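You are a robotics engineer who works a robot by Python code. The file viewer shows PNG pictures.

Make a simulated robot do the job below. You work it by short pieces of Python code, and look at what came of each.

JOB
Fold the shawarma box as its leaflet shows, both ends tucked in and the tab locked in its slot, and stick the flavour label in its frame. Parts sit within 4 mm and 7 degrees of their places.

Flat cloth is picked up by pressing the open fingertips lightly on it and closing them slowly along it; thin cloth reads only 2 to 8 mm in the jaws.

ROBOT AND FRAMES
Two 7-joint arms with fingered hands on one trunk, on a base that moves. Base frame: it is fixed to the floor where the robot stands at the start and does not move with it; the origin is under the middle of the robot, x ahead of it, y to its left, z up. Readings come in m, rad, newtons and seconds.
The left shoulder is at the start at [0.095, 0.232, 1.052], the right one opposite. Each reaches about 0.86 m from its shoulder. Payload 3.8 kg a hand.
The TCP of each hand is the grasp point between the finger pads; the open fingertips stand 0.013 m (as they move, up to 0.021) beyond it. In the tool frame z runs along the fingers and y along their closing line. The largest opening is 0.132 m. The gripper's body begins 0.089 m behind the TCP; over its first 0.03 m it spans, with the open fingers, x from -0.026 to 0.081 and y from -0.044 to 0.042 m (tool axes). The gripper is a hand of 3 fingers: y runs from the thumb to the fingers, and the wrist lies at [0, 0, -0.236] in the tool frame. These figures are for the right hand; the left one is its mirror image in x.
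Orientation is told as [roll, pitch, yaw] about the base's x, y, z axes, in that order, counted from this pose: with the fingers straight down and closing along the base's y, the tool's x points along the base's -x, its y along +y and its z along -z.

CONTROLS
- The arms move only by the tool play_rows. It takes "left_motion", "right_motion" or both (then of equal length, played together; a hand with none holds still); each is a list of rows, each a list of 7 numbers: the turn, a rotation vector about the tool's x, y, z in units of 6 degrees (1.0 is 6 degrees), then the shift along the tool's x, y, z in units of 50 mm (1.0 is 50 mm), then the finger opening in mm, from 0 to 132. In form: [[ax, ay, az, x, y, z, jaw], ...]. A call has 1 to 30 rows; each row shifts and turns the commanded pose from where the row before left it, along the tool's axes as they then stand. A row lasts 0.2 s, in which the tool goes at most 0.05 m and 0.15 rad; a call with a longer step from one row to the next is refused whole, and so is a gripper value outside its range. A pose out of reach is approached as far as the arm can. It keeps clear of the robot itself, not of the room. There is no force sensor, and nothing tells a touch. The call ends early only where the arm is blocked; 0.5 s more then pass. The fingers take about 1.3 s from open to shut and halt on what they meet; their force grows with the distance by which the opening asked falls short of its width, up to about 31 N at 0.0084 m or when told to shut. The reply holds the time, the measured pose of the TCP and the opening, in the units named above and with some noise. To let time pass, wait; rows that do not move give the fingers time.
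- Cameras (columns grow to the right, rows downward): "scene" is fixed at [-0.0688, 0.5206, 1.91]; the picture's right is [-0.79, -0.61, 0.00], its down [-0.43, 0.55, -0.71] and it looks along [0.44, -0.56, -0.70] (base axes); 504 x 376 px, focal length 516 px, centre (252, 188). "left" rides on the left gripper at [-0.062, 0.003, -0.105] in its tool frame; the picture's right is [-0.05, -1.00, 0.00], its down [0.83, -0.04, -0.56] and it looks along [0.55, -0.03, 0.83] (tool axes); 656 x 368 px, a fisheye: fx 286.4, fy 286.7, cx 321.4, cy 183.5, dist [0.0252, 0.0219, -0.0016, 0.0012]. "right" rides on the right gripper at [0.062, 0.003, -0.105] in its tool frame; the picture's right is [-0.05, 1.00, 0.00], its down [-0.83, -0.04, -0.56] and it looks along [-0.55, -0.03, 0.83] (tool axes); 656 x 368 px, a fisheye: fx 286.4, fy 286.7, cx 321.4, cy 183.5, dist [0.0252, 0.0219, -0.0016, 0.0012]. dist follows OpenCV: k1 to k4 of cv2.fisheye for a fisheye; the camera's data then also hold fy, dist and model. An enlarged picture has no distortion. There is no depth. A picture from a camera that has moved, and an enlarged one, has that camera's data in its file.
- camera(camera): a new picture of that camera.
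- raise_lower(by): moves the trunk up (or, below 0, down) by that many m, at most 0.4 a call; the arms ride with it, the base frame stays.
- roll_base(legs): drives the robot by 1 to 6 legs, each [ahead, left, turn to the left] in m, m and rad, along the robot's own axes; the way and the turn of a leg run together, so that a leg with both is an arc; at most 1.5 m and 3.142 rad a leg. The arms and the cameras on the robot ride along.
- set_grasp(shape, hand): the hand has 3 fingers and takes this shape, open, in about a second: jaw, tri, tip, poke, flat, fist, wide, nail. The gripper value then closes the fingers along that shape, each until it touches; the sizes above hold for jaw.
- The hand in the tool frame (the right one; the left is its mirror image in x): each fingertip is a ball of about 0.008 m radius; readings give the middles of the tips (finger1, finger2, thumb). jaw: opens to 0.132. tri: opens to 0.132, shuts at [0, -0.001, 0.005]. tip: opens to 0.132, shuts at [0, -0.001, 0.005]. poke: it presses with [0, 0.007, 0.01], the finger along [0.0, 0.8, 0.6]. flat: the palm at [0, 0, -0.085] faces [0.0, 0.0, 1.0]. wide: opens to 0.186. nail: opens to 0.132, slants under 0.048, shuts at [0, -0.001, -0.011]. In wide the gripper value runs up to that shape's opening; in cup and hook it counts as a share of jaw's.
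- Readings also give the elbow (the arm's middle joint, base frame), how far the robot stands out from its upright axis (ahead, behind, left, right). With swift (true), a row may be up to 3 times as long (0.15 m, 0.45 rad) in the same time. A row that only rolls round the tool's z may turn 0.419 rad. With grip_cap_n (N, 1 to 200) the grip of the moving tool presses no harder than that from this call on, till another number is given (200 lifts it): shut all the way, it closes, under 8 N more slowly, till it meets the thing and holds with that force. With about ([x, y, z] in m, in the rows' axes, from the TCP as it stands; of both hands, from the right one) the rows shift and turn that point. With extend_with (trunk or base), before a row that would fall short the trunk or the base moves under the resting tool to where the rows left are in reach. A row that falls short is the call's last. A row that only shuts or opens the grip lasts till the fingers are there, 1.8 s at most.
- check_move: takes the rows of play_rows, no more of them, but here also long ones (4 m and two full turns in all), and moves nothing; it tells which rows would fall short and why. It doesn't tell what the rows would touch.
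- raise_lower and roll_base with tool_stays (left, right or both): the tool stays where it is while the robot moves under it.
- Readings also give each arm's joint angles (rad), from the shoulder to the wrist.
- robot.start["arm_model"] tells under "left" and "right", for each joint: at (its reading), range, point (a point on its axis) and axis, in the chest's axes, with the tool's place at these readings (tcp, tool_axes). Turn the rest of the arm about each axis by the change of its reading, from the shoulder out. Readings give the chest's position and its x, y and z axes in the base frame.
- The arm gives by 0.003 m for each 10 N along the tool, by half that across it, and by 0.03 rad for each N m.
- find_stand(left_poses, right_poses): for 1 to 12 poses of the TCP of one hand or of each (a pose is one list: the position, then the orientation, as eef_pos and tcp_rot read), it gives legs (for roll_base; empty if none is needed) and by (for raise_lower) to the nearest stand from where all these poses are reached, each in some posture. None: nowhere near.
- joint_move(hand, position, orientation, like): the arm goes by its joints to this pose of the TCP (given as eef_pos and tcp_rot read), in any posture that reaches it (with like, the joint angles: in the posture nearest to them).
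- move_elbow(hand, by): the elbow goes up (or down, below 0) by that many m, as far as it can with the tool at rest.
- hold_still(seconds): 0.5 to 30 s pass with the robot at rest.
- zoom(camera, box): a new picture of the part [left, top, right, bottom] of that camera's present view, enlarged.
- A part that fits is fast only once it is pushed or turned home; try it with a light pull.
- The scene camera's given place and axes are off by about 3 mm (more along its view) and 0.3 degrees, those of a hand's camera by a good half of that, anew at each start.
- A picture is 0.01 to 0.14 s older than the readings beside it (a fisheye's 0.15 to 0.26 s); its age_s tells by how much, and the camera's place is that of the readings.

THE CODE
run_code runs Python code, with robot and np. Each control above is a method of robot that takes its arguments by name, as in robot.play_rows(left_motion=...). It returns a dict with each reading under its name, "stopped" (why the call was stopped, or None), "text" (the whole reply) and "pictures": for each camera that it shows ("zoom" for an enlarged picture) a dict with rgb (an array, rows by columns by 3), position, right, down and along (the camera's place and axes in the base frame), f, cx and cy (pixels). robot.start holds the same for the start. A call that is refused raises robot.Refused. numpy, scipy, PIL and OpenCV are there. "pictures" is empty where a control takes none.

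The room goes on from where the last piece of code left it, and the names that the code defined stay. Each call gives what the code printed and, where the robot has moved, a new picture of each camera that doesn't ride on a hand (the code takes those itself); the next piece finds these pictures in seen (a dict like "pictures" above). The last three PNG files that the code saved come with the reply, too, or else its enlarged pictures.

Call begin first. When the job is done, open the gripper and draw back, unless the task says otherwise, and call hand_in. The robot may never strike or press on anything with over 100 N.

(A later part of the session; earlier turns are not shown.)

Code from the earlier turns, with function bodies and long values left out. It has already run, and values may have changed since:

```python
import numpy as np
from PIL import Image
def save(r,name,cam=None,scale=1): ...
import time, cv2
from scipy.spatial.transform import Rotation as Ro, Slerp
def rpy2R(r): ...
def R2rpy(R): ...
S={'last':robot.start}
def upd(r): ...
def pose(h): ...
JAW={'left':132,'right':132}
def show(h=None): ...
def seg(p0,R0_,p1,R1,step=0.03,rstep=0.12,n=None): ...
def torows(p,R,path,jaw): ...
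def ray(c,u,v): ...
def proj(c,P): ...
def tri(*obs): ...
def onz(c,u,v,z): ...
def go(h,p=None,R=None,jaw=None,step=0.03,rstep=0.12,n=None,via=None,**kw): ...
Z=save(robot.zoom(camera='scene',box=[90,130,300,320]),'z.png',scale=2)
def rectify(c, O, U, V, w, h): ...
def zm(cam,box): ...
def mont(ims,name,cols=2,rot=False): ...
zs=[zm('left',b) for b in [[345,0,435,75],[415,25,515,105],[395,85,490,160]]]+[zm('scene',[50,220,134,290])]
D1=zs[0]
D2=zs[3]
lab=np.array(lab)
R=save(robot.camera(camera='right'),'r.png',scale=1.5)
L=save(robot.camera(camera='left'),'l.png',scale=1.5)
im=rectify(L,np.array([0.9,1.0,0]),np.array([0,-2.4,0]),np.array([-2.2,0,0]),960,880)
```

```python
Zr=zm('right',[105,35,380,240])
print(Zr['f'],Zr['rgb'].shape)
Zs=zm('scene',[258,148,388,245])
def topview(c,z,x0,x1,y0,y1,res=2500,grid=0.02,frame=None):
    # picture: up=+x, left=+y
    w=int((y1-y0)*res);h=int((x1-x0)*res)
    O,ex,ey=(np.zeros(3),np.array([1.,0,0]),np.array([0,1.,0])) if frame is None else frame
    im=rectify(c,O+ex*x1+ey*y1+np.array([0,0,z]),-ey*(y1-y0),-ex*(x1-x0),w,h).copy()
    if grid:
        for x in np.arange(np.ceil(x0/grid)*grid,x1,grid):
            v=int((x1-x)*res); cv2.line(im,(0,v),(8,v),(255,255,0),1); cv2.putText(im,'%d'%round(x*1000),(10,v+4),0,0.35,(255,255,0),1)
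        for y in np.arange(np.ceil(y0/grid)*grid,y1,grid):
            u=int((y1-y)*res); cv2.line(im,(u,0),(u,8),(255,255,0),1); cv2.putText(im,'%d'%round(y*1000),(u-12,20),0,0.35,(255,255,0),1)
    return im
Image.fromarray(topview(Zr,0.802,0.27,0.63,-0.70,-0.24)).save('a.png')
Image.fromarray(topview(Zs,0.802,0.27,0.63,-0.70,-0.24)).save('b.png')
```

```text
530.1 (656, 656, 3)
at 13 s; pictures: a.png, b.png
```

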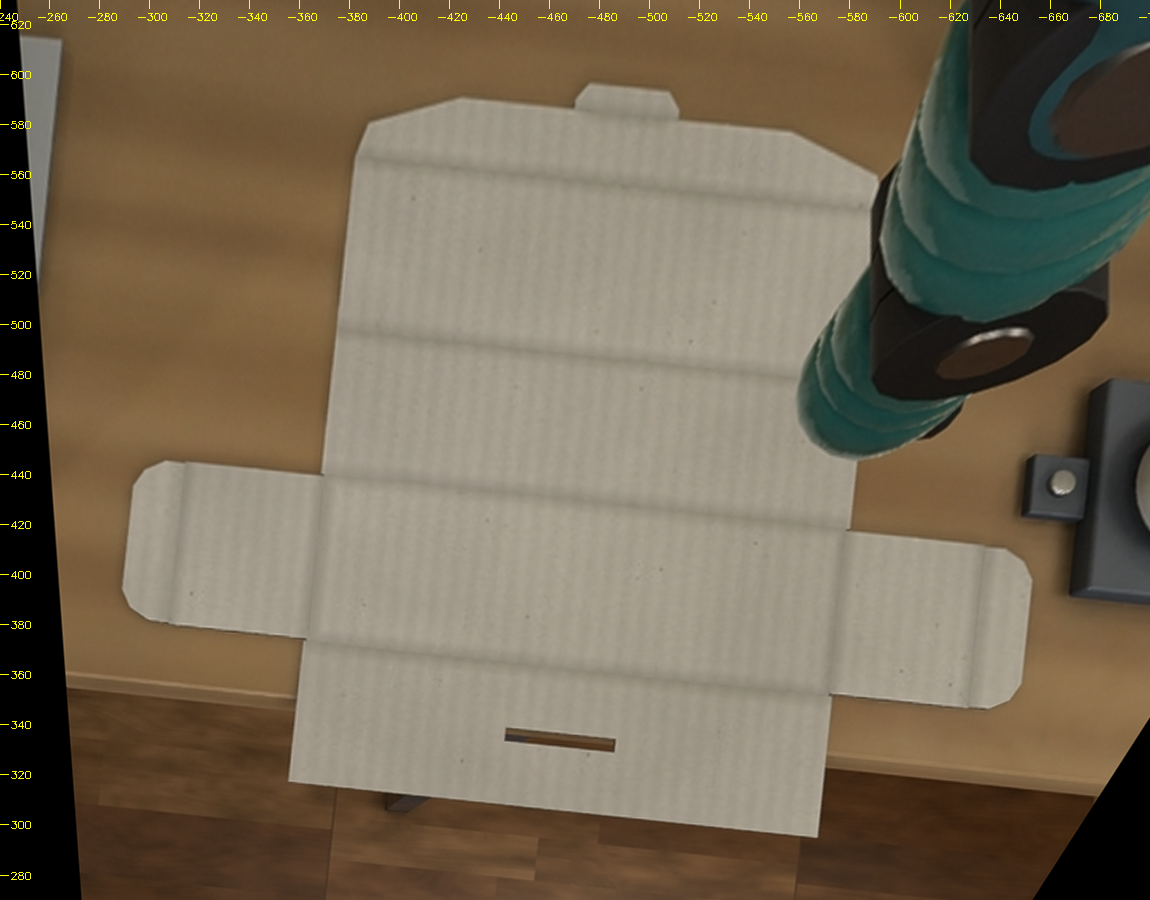

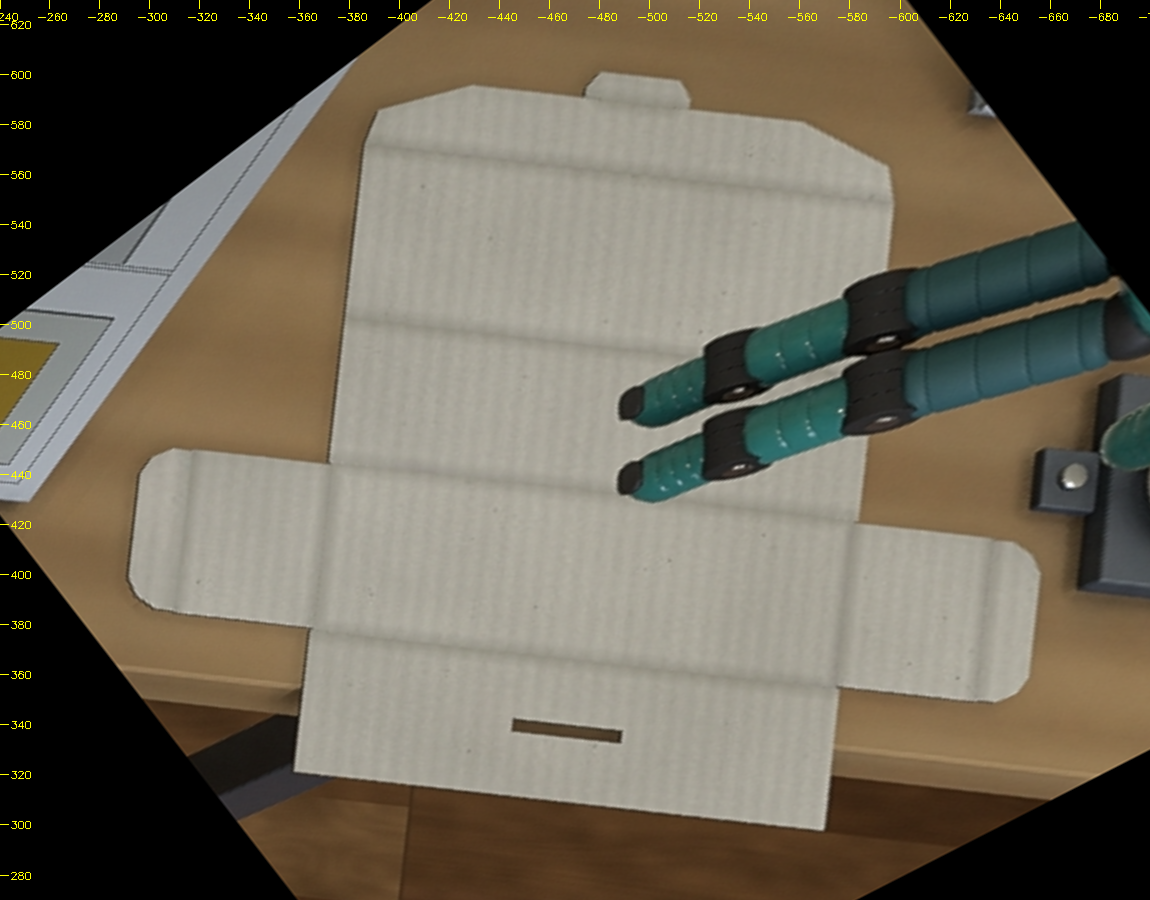

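```python
AM=robot.start['arm_model']
def fk(h,q,full=False):
    m=AM[h]; Rm=np.eye(3); t=np.zeros(3); pts=[];axs=[]
    for i in range(7):
        a=np.array(m['axis'][i]);a/=np.linalg.norm(a);p=np.array(m['point'][i])
        pts.append(Rm@p+t);axs.append(Rm@a)
        Ri=Ro.from_rotvec(a*(q[i]-m['at'][i])).as_matrix()
        t=t+Rm@(p-Ri@p); Rm=Rm@Ri
    P=Rm@np.array(m['tcp'])+t; Q=Rm@np.array(m['tool_axes']).T
    return (P,Q,np.array(pts),np.array(axs)) if full else (P,Q)
def chest():
    r=S['last']; return np.array(r['chest position']),np.array(r['chest axes']).T
for h in ['left','right']:
    c,C=chest(); P,Q,pts,_=fk(h,S['last'][h+'_joint angles'],True)
    print(h,c+C@P,pose(h)[0],np.degrees(R2rpy(C@Q)),c+C@pts[3],S['last'][h+'_elbow'])
r=upd(robot.raise_lower(by=0.10)); print(r['text'])
```

```text
left [0.4012 0.0496 1.0794] [0.4022 0.0504 1.0799] [-0.0089  0.0183 -0.0911] [0.3475 0.3308 1.2292] [0.347, 0.3292, 1.2289]
right [ 0.3318 -0.3444  1.0597] [ 0.3315 -0.3452  1.0599] [ 0.1301 -0.7161 -0.2586] [ 0.1462 -0.5318  1.1505] [0.144, -0.5298, 1.1508]
time_s: 14.3
left_eef_pos: [0.4033, 0.0496, 1.1752]
left_tcp_rot: [0.002, 0.004, -0.002]
left_gripper_width: 0.1321
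left_shape: jaw
left_fingertips: [[-0.0123, 0.0744, 0.0054], [0.0127, 0.0735, 0.0048], [-0.0009, -0.0748, 0.0039]]
left_joint angles: [2.119, 0.803, -0.948, 1.651, -1.154, 1.988, -0.101]
left_elbow: [0.3466, 0.313, 1.2808]
right_eef_pos: [0.3326, -0.3434, 1.1572]
right_tcp_rot: [0.002, -0.005, -0.002]
right_gripper_width: 0.1317
right_shape: jaw
right_fingertips: [[0.0116, 0.0736, 0.0047], [-0.0123, 0.0741, 0.0052], [0.0009, -0.0753, 0.0043]]
right_joint angles: [0.307, 2.135, 0.499, 1.941, -0.871, 1.752, 2.246]
right_elbow: [0.0902, -0.508, 1.317]
trunk travel left (down, up): [-0.44, 0.042]
robot x, y, heading: [0.002, -0.0008, 0.002]
stands out: [0.491, 0.28, 0.382, 0.586]
chest position: [0.015, -0.0004, 1.1455]
chest axes: [[0.9556, 0.0001, -0.2947], [0.0, 1.0, 0.0002], [0.2947, -0.0002, 0.9556]]
at 14 s; pictures: scene
```

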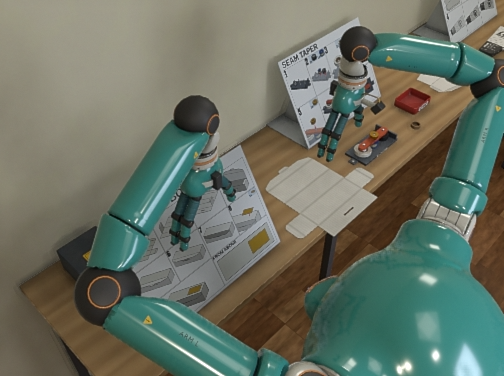

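```python
r=upd(robot.roll_base(legs=[[-0.09,0,0],[0,-0.42,0],[0,0,-0.107]])); print(r['text'])
L=save(robot.camera(camera='left'),'l.png',scale=1.5)
im=rectify(L,np.array([0.9,0.6,0]),np.array([0,-2.4,0]),np.array([-2.2,0,0]),960,880)
for x in np.arange(-1.2,0.9,0.2): cv2.line(im,(0,int((0.9-x)*400)),(960,int((0.9-x)*400)),(255,255,0) if abs(x)<1e-6 else (120,120,120),1)
for y in np.arange(-1.8,0.6,0.2): cv2.line(im,(int((.6-y)*400),0),(int((.6-y)*400),880),(255,255,0) if abs(y)<1e-6 else (120,120,120),1)
Image.fromarray(im).save('a.png')
```

```text
time_s: 19.9
left_eef_pos: [0.3158, -0.4121, 1.1792]
left_tcp_rot: [0.003, 0.003, -0.101]
left_gripper_width: 0.1321
left_shape: jaw
left_fingertips: [[-0.0123, 0.0744, 0.0054], [0.0127, 0.0735, 0.0048], [-0.0009, -0.0748, 0.0039]]
left_joint angles: [2.124, 0.803, -0.948, 1.651, -1.154, 1.99, -0.099]
left_elbow: [0.2887, -0.1466, 1.2845]
right_eef_pos: [0.2078, -0.7947, 1.1589]
right_tcp_rot: [0.004, -0.01, -0.103]
right_gripper_width: 0.1317
right_shape: jaw
right_fingertips: [[0.0116, 0.0736, 0.0047], [-0.0123, 0.0741, 0.0052], [0.0009, -0.0753, 0.0043]]
right_joint angles: [0.312, 2.131, 0.503, 1.941, -0.871, 1.756, 2.25]
right_elbow: [-0.0491, -0.9367, 1.32]
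trunk travel left (down, up): [-0.441, 0.041]
robot x, y, heading: [-0.0872, -0.4217, -0.094]
stands out: [0.489, 0.28, 0.382, 0.586]
chest position: [-0.0752, -0.4224, 1.1455]
chest axes: [[0.9509, -0.0957, -0.2942], [0.1, 0.995, -0.0004], [0.2928, -0.0291, 0.9557]]
at 20 s; pictures: scene, l.png, a.png
```

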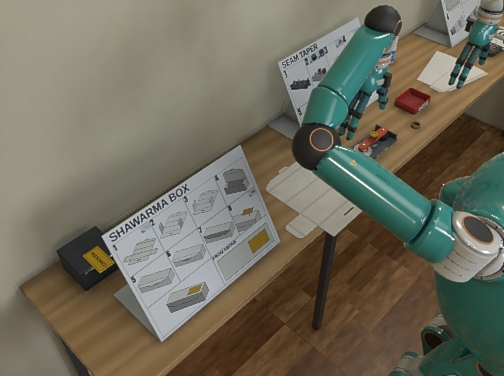

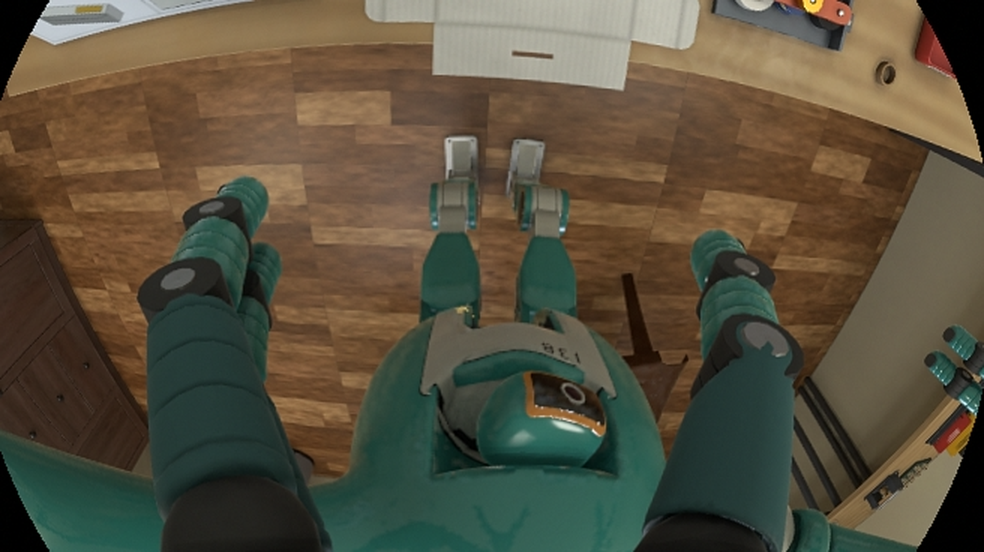

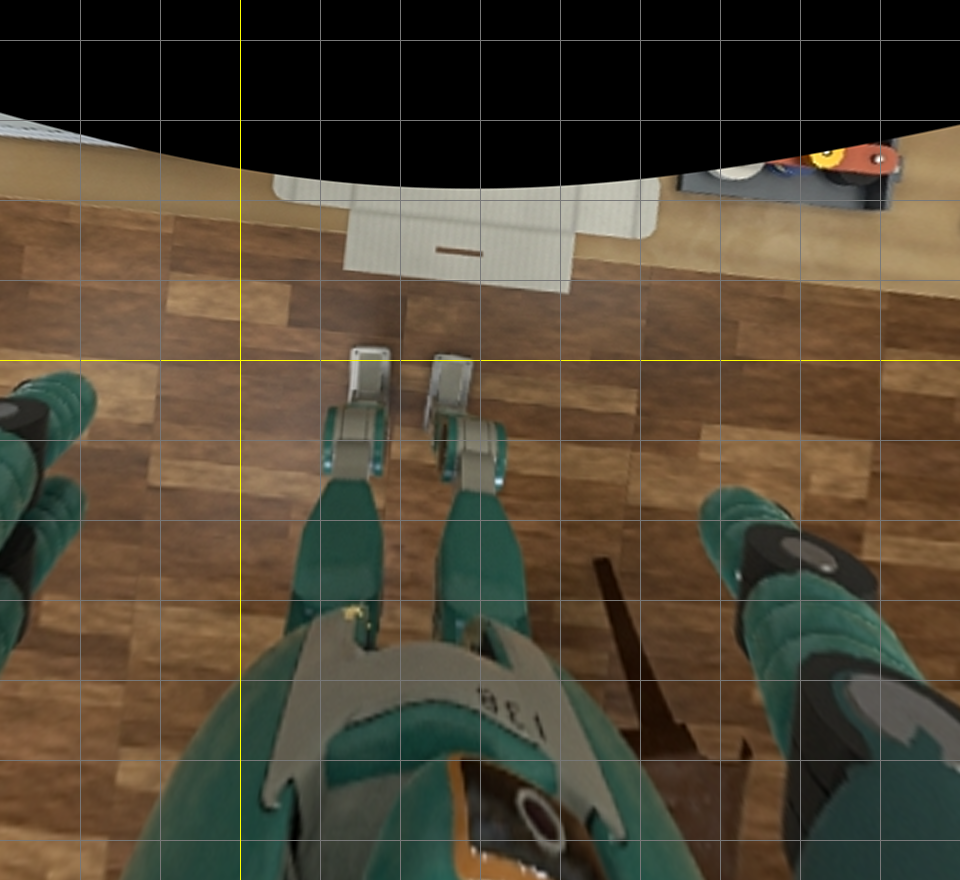

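```python
TH=np.radians(-6.0)
RT=Ro.from_euler('z',TH).as_matrix(); OT=np.array([0.3402,-0.4646,0.800])
def W(u,v=None,z=None):
    p=np.array(u,float) if v is None else np.array([u,v,z],float)
    return OT+RT@p
def Tp(P): return (np.asarray(P)-OT)@RT
def ax(z,y):
    # tool orientation from z (along fingers) and y (thumb->fingers) in table frame
    z=np.array(z,float);z/=np.linalg.norm(z);y=np.array(y,float);y-=z*(y@z);y/=np.linalg.norm(y)
    return RT@np.c_[np.cross(y,z),y,z]
def rT(axis,deg): return Ro.from_rotvec(RT@np.array(axis,float)/np.linalg.norm(axis)*np.radians(deg)).as_matrix()
from scipy.optimize import least_squares
def ik(h,P,Q,q0=None,ch=None,n=12,seed=0):
    c,C=ch or chest(); Pc=C.T@(P-c);Qc=C.T@Q
    rg=np.array(AM[h]['range']);mid=rg.mean(1);half=(rg[:,1]-rg[:,0])/2
    rng=np.random.default_rng(seed);out=[]
    for k in range(n):
        s=np.clip(q0,rg[:,0]+1e-3,rg[:,1]-1e-3) if (k==0 and q0 is not None) else mid+half*rng.uniform(-.8,.8,7)
        def f(q):
            p,R=fk(h,q); return np.r_[(p-Pc)*10,Ro.from_matrix(R@Qc.T).as_rotvec()*2,0.02*((q-mid)/half)**3]
        o=least_squares(f,s,bounds=(rg[:,0],rg[:,1]),max_nfev=40)
        e=np.linalg.norm(o.fun[:6])
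        if e<0.02:
            pts=fk(h,o.x,True)[2]
            out.append((round(float((half-abs(o.x-mid)).min()),2),np.round(o.x,2),np.round(Tp(c+C@pts[3]),2)))
    out.sort(key=lambda t:-t[0]); u=[]
    for o in out:
        if all(np.abs(o[1]-x[1]).max()>0.4 for x in u): u.append(o)
    return u
print(Tp(chest()[0]))
t=time.time()
for nm,h,p,Q in [('Lflat','left',W(-0.018,0.135,0),ax([1,0,0],[0,0,-1])),('L90','left',W(-0.018,0.104,0.03),ax([1,0,0],[0,1,0])),('L180','left',W(-0.018,0.09,0.03),ax([1,0,0],[0,0,1])),
   ('Lvert','left',W(0.025,-0.05,0.015),ax([0,0,-1],[0,1,0])),('Lvert2','left',W(0.025,-0.05,0.015),ax([0,0,-1],[1,0,0])),('Lvert3','left',W(0.025,-0.05,0.015),ax([0,0,-1],[0,-1,0])),('Lvert4','left',W(0.025,-0.05,0.015),ax([0,0,-1],[-1,0,0]))]:
    print(nm)
    for o in ik(h,p,Q,n=8): print('   ',o)
print(time.time()-t)
```

```text
[-0.4175 -0.0015  0.3455]
Lflat
    (0.52, array([-0.15,  0.14, -0.5 ,  2.  , -1.72, -0.47, -1.5 ]), array([-0.52,  0.27,  0.04]))
    (0.51, array([ 0.01,  0.38, -0.71,  2.  ,  1.62,  0.78,  1.62]), array([-0.47,  0.34,  0.04]))
    (0.5, array([ 0.11,  0.49, -0.83,  2.01, -1.45, -0.94, -1.51]), array([-0.43,  0.37,  0.04]))
    (0.03, array([-0.33, -0.37, -0.18,  1.98, -0.89,  0.19, -2.62]), array([-0.54,  0.12,  0.08]))
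L90
    (0.43, array([ 0.57,  0.65, -1.32,  2.09,  1.95,  1.49,  0.06]), array([-0.29,  0.4 ,  0.07]))
    (0.13, array([-0.32, -0.27, -0.36,  2.05, -2.38, -0.1 , -2.71]), array([-0.55,  0.14,  0.07]))
    (0.01, array([-0.04,  0.23, -0.68,  2.07, -1.5 , -0.7 ,  3.  ]), array([-0.48,  0.3 ,  0.03]))
    (0.0, array([ 0.75,  0.68, -1.52,  2.09, -1.1 , -1.67, -3.  ]), array([-0.24,  0.39,  0.1 ]))
L180
    (0.47, array([ 0.02,  0.25, -0.75,  2.05, -1.48, -0.79,  1.42]), array([-0.47,  0.3 ,  0.03]))
    (0.45, array([ 0.52,  0.59, -1.27,  2.06,  1.93,  1.44, -1.56]), array([-0.3 ,  0.38,  0.06]))
Lvert
    (0.78, array([ 1.85,  0.43, -1.63,  1.47, -1.53,  1.23, -0.16]), array([-0.05,  0.22,  0.35]))
Lvert2
    (0.78, array([ 1.85,  0.43, -1.63,  1.47, -1.53,  1.23, -1.73]), array([-0.05,  0.22,  0.35]))
    (0.76, array([ 1.83,  0.43, -1.6 ,  1.47,  1.59, -1.25,  1.41]), array([-0.05,  0.22,  0.34]))
Lvert3
    (0.29, array([ 2.3 ,  0.24, -2.28,  1.45, -0.79,  0.72,  2.71]), array([-0.08,  0.13,  0.46]))
    (0.08, array([ 1.52,  0.37, -1.17,  1.46, -1.9 ,  1.61,  2.92]), array([-0.07,  0.23,  0.25]))
    (0.02, array([ 1.85,  0.43, -1.63,  1.47, -1.52,  1.23,  2.98]), array([-0.05,  0.22,  0.35]))
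Lvert4
    (0.81, array([ 1.94,  0.42, -1.75,  1.47, -1.42,  1.12,  1.4 ]), array([-0.05,  0.21,  0.38]))
5.7624735832214355
at 20 s; pictures: none, as the robot has not moved
```

```python
r=upd(robot.roll_base(legs=[[-0.06,0,-0.005]])); print(r['robot x, y, heading'],r['stands out'],Tp(chest()[0]))
def shT(h=None):
    r=S['last']
    for hh in ([h] if h else ['left','right']):
        p,Q=pose(hh); Q=RT.T@Q
        print(hh,'T',np.round(Tp(p)*1000,1),'z',np.round(Q[:,2],3),'y',np.round(Q[:,1],3),'w',r[hh+'_gripper_width'],'elb',np.round(Tp(r[hh+'_elbow']),2),'q',np.round(r[hh+'_joint angles'],2))
def tips(h):
    p,Q=pose(h); return Tp(p+np.array(S['last'][h+'_fingertips'])@Q.T)
def jm(h,P,Q,like=None):
    kw={} if like is None else {'like':[float(x) for x in like]}
    r=upd(robot.joint_move(hand=h,position=[float(x) for x in P],orientation=[float(x) for x in R2rpy(Q)],**kw)); return r
shT()
go('left',W(-0.08,0.20,0.36),ax([0.4,0,-1],[0,1,0]))
go('right',W(0.0,-0.05,0.18),ax([0,0,-1],[0,1,0]),via=[(W(-0.05,-0.2,0.3),ax([0,0,-1],[0,1,0]))])
shT()
R=save(robot.camera(camera='right'),'r.png',scale=1.5)
L=save(robot.camera(camera='left'),'l.png',scale=1.5)
```

```text
[-0.1492, -0.412, -0.108] [0.49, 0.28, 0.382, 0.586] [-0.4761 -0.0027  0.3446]
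left T [-88.6  46.7 378.6] z [-0.002  0.002 -1.   ] y [0.002 1.    0.002] w 0.1321 elb [-0.14  0.31  0.48] q [ 2.12  0.8  -0.95  1.65 -1.15  1.99 -0.1 ]
right T [-159.3 -344.6  359.7] z [ 0.01   0.004 -1.   ] y [0.004 1.    0.004] w 0.1317 elb [-0.4  -0.51  0.52] q [ 0.31  2.13  0.5   1.94 -0.87  1.76  2.25]
left err [-0.0016  0.0012 -0.0003] 0.16
right err [-0.0625 -0.1404  0.119 ] 0.26
left T [-80.9 199.3 360.8] z [ 0.372 -0.    -0.928] y [0.001 1.    0.   ] w 0.1321 elb [-0.26  0.47  0.5 ] q [ 2.14  1.44 -1.1   2.17 -1.29  1.69 -0.31]
right T [ -47.5 -196.1  299. ] z [ 0.003 -0.003 -1.   ] y [-0.002  1.    -0.003] w 0.1317 elb [-0.24 -0.42  0.5 ] q [-0.87  2.56  1.59  1.65 -1.1   1.65  2.51]
at 26 s; pictures: scene, r.png, l.png
```

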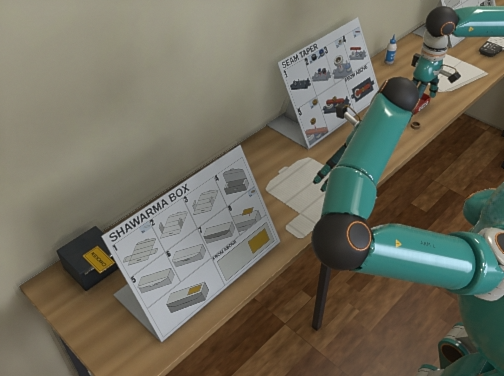

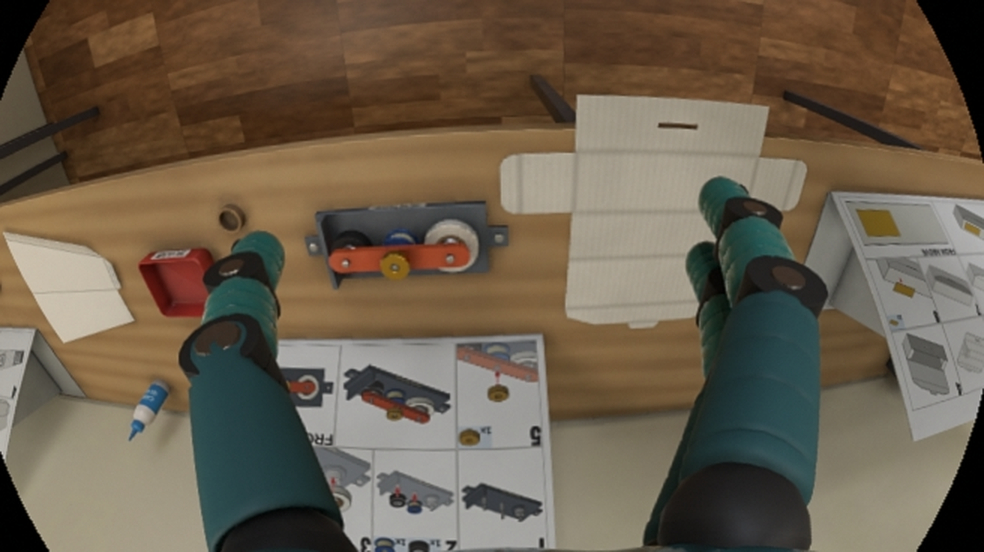

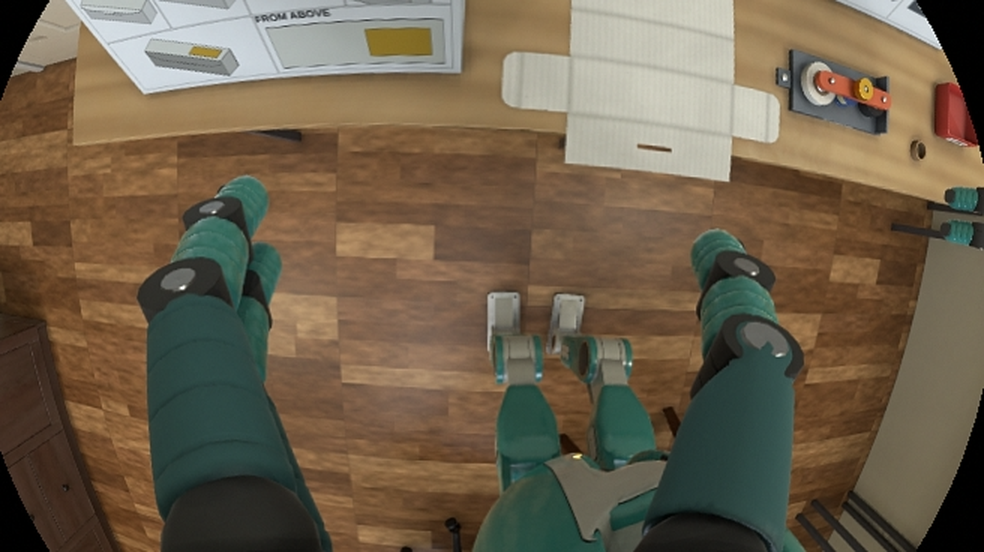

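```python
P=W(-0.06,-0.2,0.28);Q=ax([0.4,0,-1],[0,-1,0])
sol=ik('right',P,Q,q0=[1.9,1.0,-1.2,2.0,-1.3,1.5,-0.3])
for o in sol: print(o)
try:
    r=jm('right',P,Q,like=[1.9,1.0,-1.3,2.0,-1.3,1.4,-0.3]); print(r['text'][:300])
except robot.Refused as e: print('REF',e)
shT()
```

```text
(0.25, array([ 2.11,  1.45, -1.34,  2.27, -1.46,  1.47, -0.27]), array([-0.26, -0.48,  0.48]))
(0.16, array([-0.41,  2.41,  1.08,  2.12,  1.86, -1.19,  2.74]), array([-0.31, -0.45,  0.55]))
(0.16, array([-0.43,  2.4 ,  1.12,  2.12, -1.29,  1.2 , -0.4 ]), array([-0.31, -0.45,  0.54]))
time_s: 31.3
left_eef_pos: [0.2804, -0.258, 1.1595]
left_tcp_rot: [0.002, -0.378, -0.107]
left_gripper_width: 0.1321
left_shape: jaw
left_fingertips: [[-0.0123, 0.0744, 0.0054], [0.0127, 0.0735, 0.0048], [-0.0009, -0.0748, 0.0039]]
left_joint angles: [2.166, 1.443, -1.133, 2.169, -1.29, 1.677, -0.31
left T [-81.1 199.2 359.5] z [ 0.369  0.001 -0.929] y [0.002 1.    0.002] w 0.1321 elb [-0.26  0.47  0.5 ] q [ 2.17  1.44 -1.13  2.17 -1.29  1.68 -0.31]
right T [ -60.9 -199.7  279.5] z [ 0.372 -0.001 -0.928] y [-0.003 -1.    -0.   ] w 0.1317 elb [-0.23 -0.48  0.43] q [ 1.78  1.36 -0.93  2.26 -1.52  1.67 -0.24]
at 31 s; pictures: scene
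```

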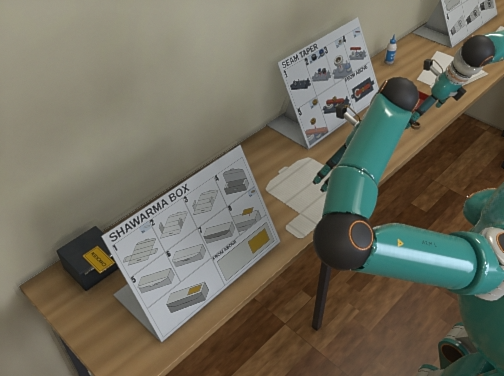

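```python
CAL={'left':np.zeros(6),'right':np.zeros(6),'scene':np.zeros(6)}
def corr(c,x=None):
    x=CAL[c['name']] if x is None else x
    raw=c.get('raw',c); d=dict(raw); d['raw']=raw
    Q=raw['tool'][1]
    dR=Ro.from_rotvec(Q@x[3:]).as_matrix()
    d['position']=raw['position']+Q@x[:3]
    for k in ('right','down','along'): d[k]=dR@raw[k]
    return d
def cam(name,box=None):
    r=robot.camera(camera=name) if box is None else robot.zoom(camera=name,box=[int(round(b)) for b in box])
    upd(r); c=dict(r['pictures']['zoom' if box is not None else name]); c['name']=name
    c['tool']=pose(name) if name!='scene' else (np.zeros(3),np.eye(3))
    return corr(c)
def look(name,pts,margin=8,full=None):
    c=full or cam(name); px=proj(c,pts); H,Wd=c['rgb'].shape[:2]
    b=[max(0,px[:,0].min()-margin),max(0,px[:,1].min()-margin),min(Wd,px[:,0].max()+margin),min(H,px[:,1].max()+margin)]
    return cam(name,b)
def campose(h,target,dirn,dist,upx):
    # hand pose such that the camera looks at target (table frame) along dirn; camera side (away from fingers) toward upx
    s=-1 if h=='left' else 1
    a=np.array(dirn,float);a/=np.linalg.norm(a);u=np.array(upx,float);u-=a*(u@a);u/=np.linalg.norm(u)
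    at=np.array([-s*0.55,-0.03,0.83]);at/=np.linalg.norm(at);ut=np.array([s*0.83,0,0.55]);ut-=at*(ut@at);ut/=np.linalg.norm(ut)
    Q=np.c_[a,u,np.cross(a,u)]@np.c_[at,ut,np.cross(at,ut)].T
    p=np.array(target)-a*dist-Q@np.array([s*0.062,0.003,-0.105])
    return W(p),RT@Q
BL=np.array([W(u,v,0) for u,v in [(-0.04,-0.11),(-0.04,0.11),(0.02,0.185),(0.09,0.185),(0.02,-0.185),(0.09,-0.185),(0.26,0.11),(0.26,-0.11)]])
views=[]
for h,s in (('left',1),('right',-1)):
    for tgt,d,dist,up in [((0.07,0,0),(0.1,-0.1*s,-1),0.33,(1,0,0)),((0.08,0,0),(0.1,0,-1),0.33,(0.3,s,0)),((0.08,0,0),(0.45,-0.1*s,-1),0.30,(1,0,0)),((0.06,0,0),(0.0,0.1*s,-1),0.28,(0.3,-s,0))]:
        P,Q=campose(h,tgt,d,dist,up)
        print(h,np.round(Tp(P),3),np.round(RT.T@Q[:,2],2),'wrist',np.round(Tp(P-0.236*Q[:,2]),2),ik(h,P,Q,q0=S['last'][h+'_joint angles'],n=1))
```

```text
left [0.056 0.021 0.207] [ 0.63 -0.05 -0.77] wrist [-0.09  0.03  0.39] [(0.55, array([ 2.09,  0.83, -1.58,  1.97, -2.04,  1.28,  0.18]), array([-0.14,  0.32,  0.46]))]
left [0.06  0.006 0.207] [ 0.22  0.54 -0.82] wrist [ 0.01 -0.12  0.4 ] [(0.33, array([ 2.31,  0.24, -1.9 ,  1.04, -1.33,  1.68,  0.86]), array([-0.15,  0.12,  0.47]))]
left [0.013 0.017 0.164] [ 0.84 -0.03 -0.53] wrist [-0.19  0.02  0.29] [(0.3, array([ 2.19,  0.63, -1.92,  2.21, -2.49,  1.48,  0.8 ]), array([-0.13,  0.26,  0.47]))]
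left [ 0.062 -0.022  0.157] [ 0.18 -0.44 -0.88] wrist [0.02 0.08 0.36] [(0.92, array([ 1.79,  0.82, -1.33,  1.59, -1.5 ,  1.03, -1.71]), array([-0.13,  0.34,  0.38]))]
right [ 0.056 -0.021  0.207] [ 0.63  0.05 -0.77] wrist [-0.09 -0.03  0.39] [(0.55, array([ 2.09,  0.82, -1.58,  1.96, -2.04,  1.28,  0.18]), array([-0.14, -0.32,  0.46]))]
right [ 0.06  -0.006  0.207] [ 0.22 -0.54 -0.82] wrist [0.01 0.12 0.4 ] [(0.33, array([ 2.31,  0.23, -1.9 ,  1.03, -1.33,  1.68,  0.85]), array([-0.15, -0.12,  0.47]))]
right [ 0.013 -0.017  0.164] [ 0.84  0.03 -0.53] wrist [-0.19 -0.02  0.29] [(0.3, array([ 2.19,  0.62, -1.92,  2.21, -2.48,  1.47,  0.8 ]), array([-0.13, -0.26,  0.47]))]
right [0.062 0.022 0.157] [ 0.18  0.44 -0.88] wrist [ 0.02 -0.08  0.36] [(0.92, array([ 1.79,  0.81, -1.33,  1.59, -1.5 ,  1.03, -1.71]), array([-0.13, -0.34,  0.38]))]
at 31 s; pictures: none, as the robot has not moved
```

```python
SG={'left':1,'right':-1}
def park(h,**kw):
    s=SG[h]; return go(h,W(-0.10,0.30*s,0.20),ax([0.7,-0.1*s,-0.7],[0,s,0]),**kw)
park('right')
for h in ('left','right'):
    s=SG[h]
    for tgt,d,dist,up in [((0.07,0,0),(0.1,-0.1*s,-1),0.33,(1,0,0)),((0.08,0,0),(0.1,0,-1),0.33,(0.5,s,0)),((0.08,0,0),(0.45,-0.1*s,-1),0.30,(1,0,0)),((0.06,0,0),(0.0,0.1*s,-1),0.28,(0.3,-s,0))]:
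        go(h,*campose(h,tgt,d,dist,up)); upd(robot.hold_still(seconds=0.6))
        views.append(look(h,BL))
    park(h)
views.append(cam('scene',[258,148,388,245]))
mont([cv2.resize(v['rgb'],None,fx=.5,fy=.5) for v in views],'a.png',cols=3)
shT()
```

```text
right err [0.0258 0.0481 0.0414] 12.03
left err [ 0.0026 -0.0002 -0.0009] 0.19
left err [-0.0011 -0.0002 -0.0007] 0.21
left err [0.     0.001  0.0023] 0.17
left err [-0.0019 -0.0016 -0.    ] 0.25
left err [ 0.0385 -0.0981 -0.0134] 21.49
right err [ 0.0019 -0.0009 -0.0007] 0.52
right err [-0.0008  0.0018 -0.0008] 0.53
right err [ 0.0001 -0.0007 -0.0004] 0.35
right err [-0.0017 -0.0011  0.0014] 0.19
right err [ 0.0606  0.0943 -0.0137] 22.34
left T [-50.3 204.1 186.7] z [ 0.601 -0.267 -0.754] y [0.411 0.912 0.005] w 0.1321 elb [-0.32  0.49  0.52] q [ 2.68  1.55 -2.56  2.51 -2.34  0.63 -0.2 ]
right T [ -49.6 -199.9  186.3] z [ 0.598  0.278 -0.752] y [ 0.43  -0.903  0.008] w 0.1317 elb [-0.31 -0.49  0.53] q [ 2.66  1.51 -2.55  2.51 -2.37  0.62 -0.16]
at 63 s; pictures: scene, a.png
```

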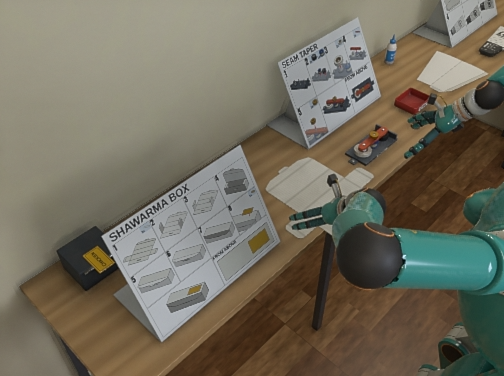

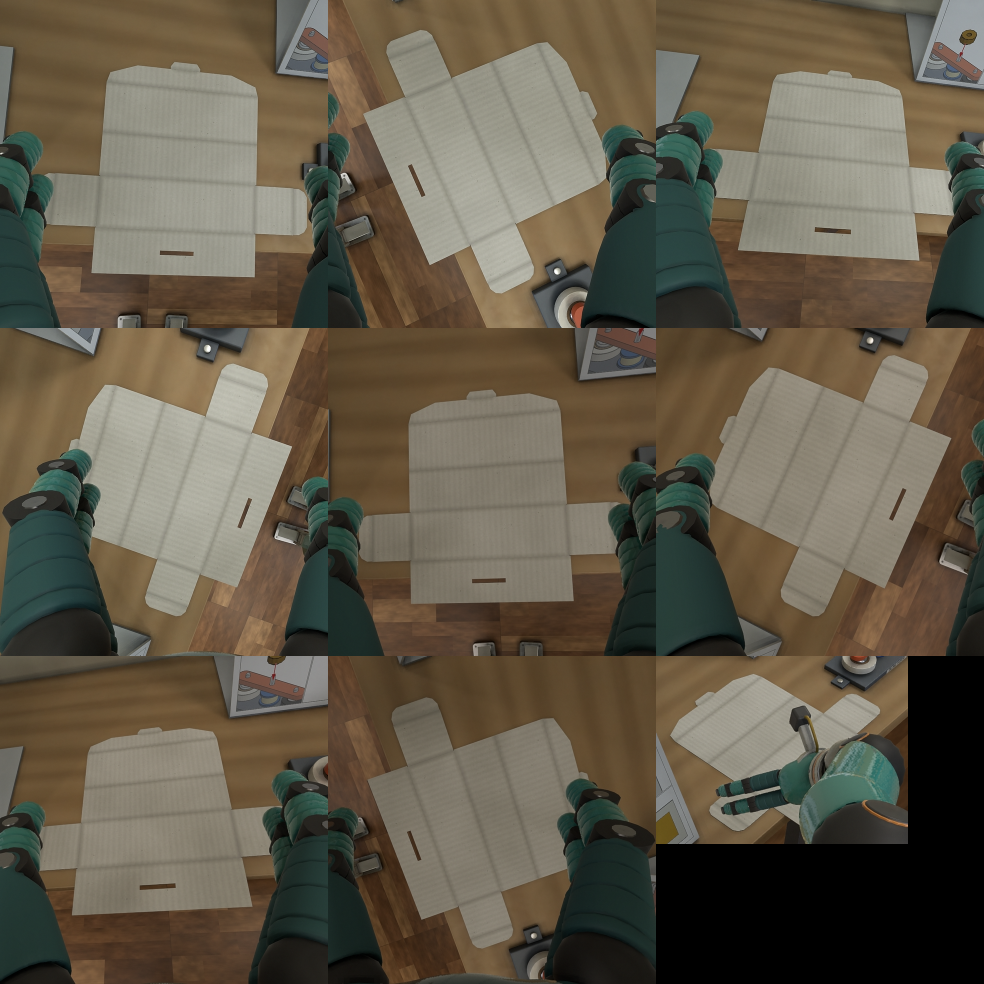

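```python
from scipy.ndimage import map_coordinates, gaussian_filter
Zs['name']='scene';Zs['tool']=(np.zeros(3),np.eye(3)); views[-1]=corr(Zs)
names=['u0','v0','z0','yaw','hl','front','ew','etip','flapend','tabend','tabw','s0','s1','sw']
x0=np.array([0.0564,0,0.002,0, 0.106,-0.090,0.033,0.181,0.189,0.201,0.021,-0.0655,-0.0605,0.022])
def segs(x):
    d=dict(zip(names,x)); E=[]
    E.append(((d['front'],-0.1),(d['front'],0.1),(-1,0)))
    for s in (1,-1):
        E+=[((-0.085,s*d['hl']),(-0.04,s*d['hl']),(0,s)),((0.04,s*d['hl']),(0.155,s*d['hl']),(0,s)),
            ((-d['ew'],s*0.112),(-d['ew'],s*0.16),(-1,0)),((d['ew'],s*0.112),(d['ew'],s*0.16),(1,0)),
            ((-0.018,s*d['etip']),(0.018,s*d['etip']),(0,s)),((d['flapend'],s*0.028),(d['flapend'],s*0.06),(1,0))]
    E.append(((d['tabend'],-0.012),(d['tabend'],0.012),(1,0)))
    P=[];N=[]
    for a,b,n in E:
        k=8
        for t in np.linspace(0,1,k): P.append(np.array(a)*(1-t)+np.array(b)*t);N.append(n)
    Rz=Ro.from_euler('z',d['yaw']).as_matrix()
    P=np.c_[P,np.zeros(len(P))]@Rz.T+[d['u0'],d['v0'],d['z0']];N=np.c_[N,np.zeros(len(N))]@Rz.T
    return OT+P@RT.T,N@RT.T
def findedges(c,P,N,rng):
    im=c['rgb'].astype(float); B=gaussian_filter(im[...,2],0.7)
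    a=proj(c,P); T=np.cross(N,[0,0,1]); t=proj(c,P+T*0.001)-a; n=np.c_[t[:,1],-t[:,0]];n/=np.linalg.norm(n,axis=1)[:,None]
    n*=np.sign(((proj(c,P+N*0.001)-a)*n).sum(1))[:,None]
    s=np.arange(-rng,rng+.01,0.25); out=[]
    for i in range(len(P)):
        q=a[i]+s[:,None]*n[i]
        if q.min()<2 or q[:,0].max()>B.shape[1]-3 or q[:,1].max()>B.shape[0]-3: continue
        pr=map_coordinates(B,[q[:,1],q[:,0]],order=1); g=-np.gradient(pr); k=g.argmax()
        if g[k]<2.5 or k<3 or k>len(s)-4: continue
        col=np.array([map_coordinates(im[...,j],[q[:,1],q[:,0]],order=1) for j in range(3)])
        if (col[1]>col[0]+6).any(): continue
        w=np.clip(g-0.5*g[k],0,None)*(abs(s-s[k])<2.5)
        out.append((i,a[i]+n[i]*(w@s/w.sum()),n[i]))
    return out
X=np.r_[x0,np.zeros(18)]; ci={'left':14,'right':20,'scene':26}
for rng in (10,6,4):
    P,N=segs(X[:14]); obs=[findedges(corr(v,X[ci[v['name']]:ci[v['name']]+6]),P,N,rng) for v in views]
    def res(X):
        P,N=segs(X[:14]); r=[]
        for v,o in zip(views,obs):
            c=corr(v,X[ci[v['name']]:ci[v['name']]+6]); I=[k[0] for k in o]
            r.append(((proj(c,P[I])-np.array([k[1] for k in o]))*np.array([k[2] for k in o])).sum(1))
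        pri=X[14:]/np.tile([.002]*3+[.003]*3,3)*2.5
        return np.concatenate(r+[pri,(X[:14]-x0)*1])
    o=least_squares(res,X,loss='soft_l1',x_scale=0.001);X=o.x
    print([len(k) for k in obs],np.sqrt(np.mean(o.fun[:-32]**2)))
print(dict(zip(names,np.round(X[:14]*1000,1)))); print(np.round(X[14:].reshape(3,6)*1000,1))
k=0
for ob in obs: print(np.round(np.sqrt(np.mean(o.fun[k:k+len(ob)]**2)),2),end=' ');k+=len(ob)
```

```text
[103, 110, 91, 95, 96, 108, 88, 96, 108] 0.6800244646713244
[103, 109, 93, 97, 97, 110, 91, 96, 109] 0.6827640025650967
[104, 110, 94, 97, 97, 110, 91, 96, 108] 0.6602298610892117
{'u0': np.float64(57.5), 'v0': np.float64(-3.2), 'z0': np.float64(3.0), 'yaw': np.float64(-4.6), 'hl': np.float64(106.4), 'front': np.float64(-90.8), 'ew': np.float64(32.8), 'etip': np.float64(180.8), 'flapend': np.float64(189.7), 'tabend': np.float64(200.8), 'tabw': np.float64(21.0), 's0': np.float64(-65.5), 's1': np.float64(-60.5), 'sw': np.float64(22.0)}
[[-0.8  1.  -1.  -1.4  2.4  0.5]
 [ 2.3 -0.6 -1.7 -0.6 -3.5  2.2]
 [-0.8 -0.4 -0.  -0.5  1.4  0.1]]
0.9 0.6 0.4 0.23 1.45 0.49 0.31 0.27 0.22
at 63 s; pictures: none, as the robot has not moved
```

```python
for k,i in ci.items(): CAL[k]=X[i:i+6].copy()
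views=[corr(v) for v in views]
Rb=RT@Ro.from_euler('z',X[3]).as_matrix(); Ob=W(X[0],X[1],X[2])
fr=(Ob,Rb[:,0],Rb[:,1])
im=topview(views[3],0,-0.11,0.22,-0.2,0.2,res=3000,grid=0.01,frame=fr); Image.fromarray(im).save('a.png')
from scipy.signal import find_peaks
for vi in (1,3,5,7):
    v=views[vi]
    im=topview(v,0,-0.11,0.22,-0.2,0.2,res=4000,grid=0,frame=fr).astype(float)[...,2]
    def prof(pr,x1):
        pr=gaussian_filter(pr,2);pk,_=find_peaks(-pr,prominence=4);return np.round((x1-(pk+.5)/4000)*1000,1)
    def edg(pr,x1):
        g=abs(np.gradient(gaussian_filter(pr,1)));pk,_=find_peaks(g,height=5);return np.round((x1-(pk+.5)/4000)*1000,1)
    print('u creases',prof(im[:,750:850].mean(1),0.22),'edges',edg(im[:,750:850].mean(1),0.22))
    print('   v creases',prof(im[820:940].mean(0),0.2),'edges',edg(im[820:940].mean(0),0.2),'slot',edg(im[1128:1136].mean(0),0.2))
```

```text
u creases [189.9 161.6  91.6  34.1 -34.1 -61.1] edges [201.1 -59.9 -65.4 -90.6]
   v creases [ 173.9  161.1  138.1  130.1  105.6   95.4   87.9   72.6   64.9   18.9    3.6   -3.9  -11.6  -19.1  -34.6  -58.1  -65.9  -73.1  -80.6 -104.1 -121.4
 -128.6 -136.9 -144.6 -160.4 -171.1 -181.9] edges [ 181.6 -180.6] slot [ 107.1   22.6  -21.6 -106.1]
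u creases [180.6  91.4  33.9 -34.1 -64.1] edges [200.4 -59.9 -65.4 -66.4 -90.6]
   v creases [ 173.1  160.1  144.6  137.1  129.4  122.1  104.9   94.6   87.1   79.6   72.4   64.4   57.1   49.1   41.4   26.4   18.4    3.1   -4.4  -11.9  -19.6
  -27.4  -35.1  -58.4  -66.1  -73.4  -80.9 -104.4 -128.9 -136.9 -144.6 -160.6 -171.4] edges [ 180.6 -180.9] slot [ 106.4   22.4  -21.9 -106.1]
u creases [189.9 161.6  91.6  34.4 -33.6 -60.9] edges [200.9 -59.4 -64.9 -90.1]
   v creases [ 173.1  160.1  104.6   18.4  -27.4  -42.9  -58.6 -104.4 -144.6 -160.4] edges [ 180.6 -180.4] slot [ 106.4   22.1  -22.1 -106.1]
u creases [ 189.9   91.4   33.9  -34.4  -62.1 -107.4] edges [-60.1 -65.6 -90.9]
   v creases [ 160.4  104.9  -27.9  -66.4 -104.6 -160.9] edges [ 180.9 -181.1] slot [ 106.4   22.1  -22.1 -106.6]
at 63 s; pictures: a.png
```

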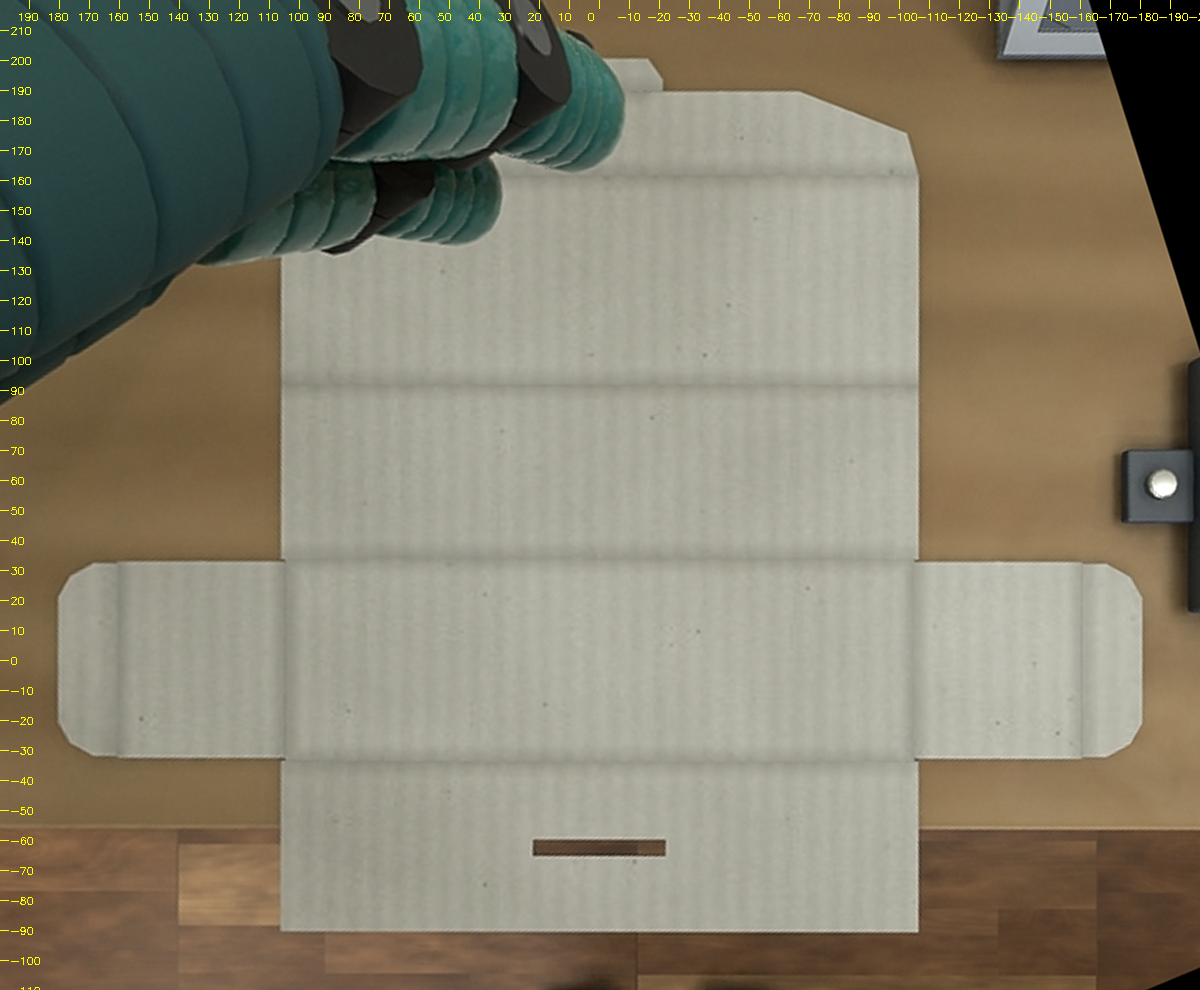

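```python
RT=Rb.copy(); OT=Ob-0.0563*Rb[:,0]; OT[2]=0.8015
print(OT,np.degrees(np.arctan2(RT[1,0],RT[0,0])))
def jpath(h,q1,n=10):
    c,C=chest();q0=np.array(S['last'][h+'_joint angles'])
    for t in np.linspace(0,1,n+1):
        P,Q,pts,_=fk(h,q0+(np.array(q1)-q0)*t,True)
        print('  ',np.round(Tp(c+C@P),2),'wr',np.round(Tp(c+C@pts[5]),2),'el',np.round(Tp(c+C@pts[3]),2))
P=W(-0.10,0.18,0.12);Q=ax([1,0,0],[0,1,0])
sol=ik('left',P,Q,q0=[0.4,0.6,-1.1,2.0,1.9,1.2,0.0])
for o in sol: print(o)
jpath('left',sol[0][1])
for nm,p,Q in [('front',W(-0.02,0.0,0),ax([1,0,0],[0,0,-1])),('front2',W(-0.07,0.0,0),ax([1,0,0],[0,0,-1])),('Lflat',W(-0.018,0.135,0),ax([1,0,0],[0,0,-1]))]:
    print(nm,ik('left',p,Q,q0=[0.4,0.6,-1.1,2.0,1.9,1.2,1.5],n=1))
```

```text
[ 0.3411 -0.4676  0.8015] -6.261838456162767
(0.07, array([-0.41, -0.32, -0.23,  2.45, -2.72,  0.29, -2.31]), array([-0.63,  0.13,  0.08]))
(0.06, array([-0.31,  0.01, -0.35,  2.45, -0.66, -0.35,  2.05]), array([-0.62,  0.23,  0.06]))
(0.05, array([-0.14,  0.4 , -0.54,  2.46,  2.07,  0.71, -0.5 ]), array([-0.57,  0.35,  0.06]))
(0.0, array([ 0.93,  1.  , -1.67,  2.49, -1.03, -1.84, -3.  ]), array([-0.27,  0.46,  0.19]))
   [-0.05  0.21  0.19] wr [-0.2   0.27  0.36] el [-0.32  0.49  0.52]
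   [-0.09  0.15  0.13] wr [-0.19  0.23  0.32] el [-0.26  0.46  0.51]
   [-0.15  0.07  0.08] wr [-0.2   0.19  0.28] el [-0.2   0.43  0.45]
   [-0.24 -0.01  0.05] wr [-0.23  0.14  0.23] el [-0.16  0.4   0.37]
   [-0.32 -0.09  0.08] wr [-0.27  0.1   0.21] el [-0.16  0.37  0.27]
   [-0.37 -0.15  0.15] wr [-0.3   0.07  0.21] el [-0.2   0.35  0.16]
   [-0.35 -0.18  0.25] wr [-0.31  0.05  0.22] el [-0.27  0.32  0.08]
   [-0.27 -0.16  0.31] wr [-0.31  0.06  0.22] el [-0.36  0.28  0.03]
   [-0.17 -0.09  0.31] wr [-0.3   0.08  0.21] el [-0.47  0.24  0.01]
   [-0.09  0.04  0.24] wr [-0.3   0.13  0.17] el [-0.56  0.19  0.04]
   [-0.1   0.18  0.12] wr [-0.34  0.18  0.12] el [-0.63  0.13  0.08]
front [(0.54, array([ 0.38,  0.14, -0.92,  1.67,  1.72,  1.03,  1.52]), array([-0.41,  0.25,  0.02]))]
front2 [(0.56, array([ 0.28,  0.16, -1.  ,  1.75,  1.66,  1.09,  1.52]), array([-0.45,  0.26,  0.02]))]
Lflat [(0.61, array([ 0.25,  0.46, -0.78,  1.9 ,  1.82,  0.9 ,  1.61]), array([-0.44,  0.36,  0.04]))]
at 63 s; pictures: none, as the robot has not moved
```

```python
def fkW(h,q):
    c,C=chest();P,Q,pts,_=fk(h,q,True);return c+C@P,C@Q,c+pts@C.T
def jsim(h,qs,n=4):
    q0=np.array(S['last'][h+'_joint angles'])
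    for q1 in qs:
        for t in np.linspace(0,1,n+1)[1:]:
            P,Q,pts=fkW(h,q0+(np.array(q1)-q0)*t); print('  ',np.round(Tp(P),2),'wr',np.round(Tp(pts[5]),2),'el',np.round(Tp(pts[3]),2))
        q0=np.array(q1);print()
def jgo(h,q):
    P,Q,_=fkW(h,q); r=jm(h,P,Q,like=q); return r
qs=[[0.9,0.95,-1.0,2.1,-2.3,0.1,-0.2],[0.3,0.7,-0.7,2.1,1.9,0.1,0.0],[0.3,0.6,-0.8,2.1,1.9,0.8,0.0]]
jsim('left',qs)
```

```text
[-0.05  0.13  0.14] wr [-0.16  0.24  0.32] el [-0.25  0.47  0.48]
   [-0.08  0.04  0.11] wr [-0.14  0.2   0.27] el [-0.21  0.46  0.4 ]
   [-0.09 -0.03  0.11] wr [-0.14  0.17  0.21] el [-0.21  0.45  0.29]
   [-0.06 -0.04  0.13] wr [-0.14  0.18  0.16] el [-0.26  0.45  0.18]

   [-0.09 -0.04  0.12] wr [-0.16  0.18  0.13] el [-0.29  0.45  0.15]
   [-0.1  -0.03  0.13] wr [-0.18  0.19  0.11] el [-0.33  0.45  0.12]
   [-0.08 -0.01  0.12] wr [-0.21  0.19  0.08] el [-0.37  0.44  0.09]
   [-0.07  0.02  0.07] wr [-0.23  0.2   0.06] el [-0.42  0.43  0.08]

   [-0.05  0.04  0.08] wr [-0.24  0.19  0.06] el [-0.42  0.42  0.07]
   [-0.04  0.06  0.08] wr [-0.24  0.18  0.06] el [-0.42  0.42  0.07]
   [-0.03  0.08  0.08] wr [-0.25  0.17  0.05] el [-0.42  0.41  0.06]
   [-0.02  0.11  0.08] wr [-0.26  0.15  0.05] el [-0.42  0.4   0.06]
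at 63 s; pictures: none, as the robot has not moved
```

```python
def jaw(h,w,**kw):
    JAW[h]=w; return upd(robot.play_rows(**{h+'_motion':[[0,0,0,0,0,0,float(w)]]},**kw))
go('right',W(0.0,-0.28,0.2),ax([0.2,0,-1],[0,-1,0]))
jaw('left',20)
qs=[[1.0,1.1,-1.0,2.15,-2.3,0.1,-0.2],[0.45,0.85,-0.7,2.15,1.9,0.1,0.0],[0.3,0.6,-0.8,2.1,1.9,0.8,0.0]]
jsim('left',qs,2)
for q in qs:
    jgo('left',q); shT('left')
print(S['last']['left_fingertips'])
```

```text
right err [0.0006 0.0002 0.0024] 0.2
   [-0.06  0.06  0.13] wr [-0.14  0.21  0.29] el [-0.22  0.47  0.42]
   [-0.04 -0.01  0.16] wr [-0.12  0.21  0.2 ] el [-0.25  0.48  0.23]

   [-0.08 -0.01  0.16] wr [-0.16  0.21  0.15] el [-0.3   0.47  0.16]
   [-0.05  0.03  0.12] wr [-0.19  0.22  0.1 ] el [-0.37  0.46  0.11]

   [-0.02  0.06  0.1 ] wr [-0.22  0.19  0.07] el [-0.4   0.43  0.08]
   [-0.02  0.11  0.07] wr [-0.25  0.15  0.05] el [-0.42  0.4   0.05]

left T [-36.5  -6.2 157.1] z [ 0.373 -0.914 -0.16 ] y [ 0.388  0.31  -0.868] w 0.0195 elb [-0.25  0.48  0.23] q [ 1.    1.1  -1.02  2.14 -2.4   0.08 -0.11]
left T [-50.8  33.9 126.9] z [ 0.609 -0.788  0.087] y [0.719 0.595 0.359] w 0.0195 elb [-0.3   0.48  0.19] q [ 0.77  1.07 -1.11  2.17  1.74  0.46  0.33]
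left T [-24.1 107.4  72.3] z [ 0.976 -0.2    0.09 ] y [ 0.202  0.979 -0.01 ] w 0.0195 elb [-0.16  0.38  0.23] q [ 1.4   0.76 -2.09  2.11  2.31  1.84  0.6 ]
[[-0.0121, 0.0178, 0.0056], [0.0118, 0.0179, 0.0048], [0.0009, -0.019, 0.0041]]
at 80 s; pictures: scene
```

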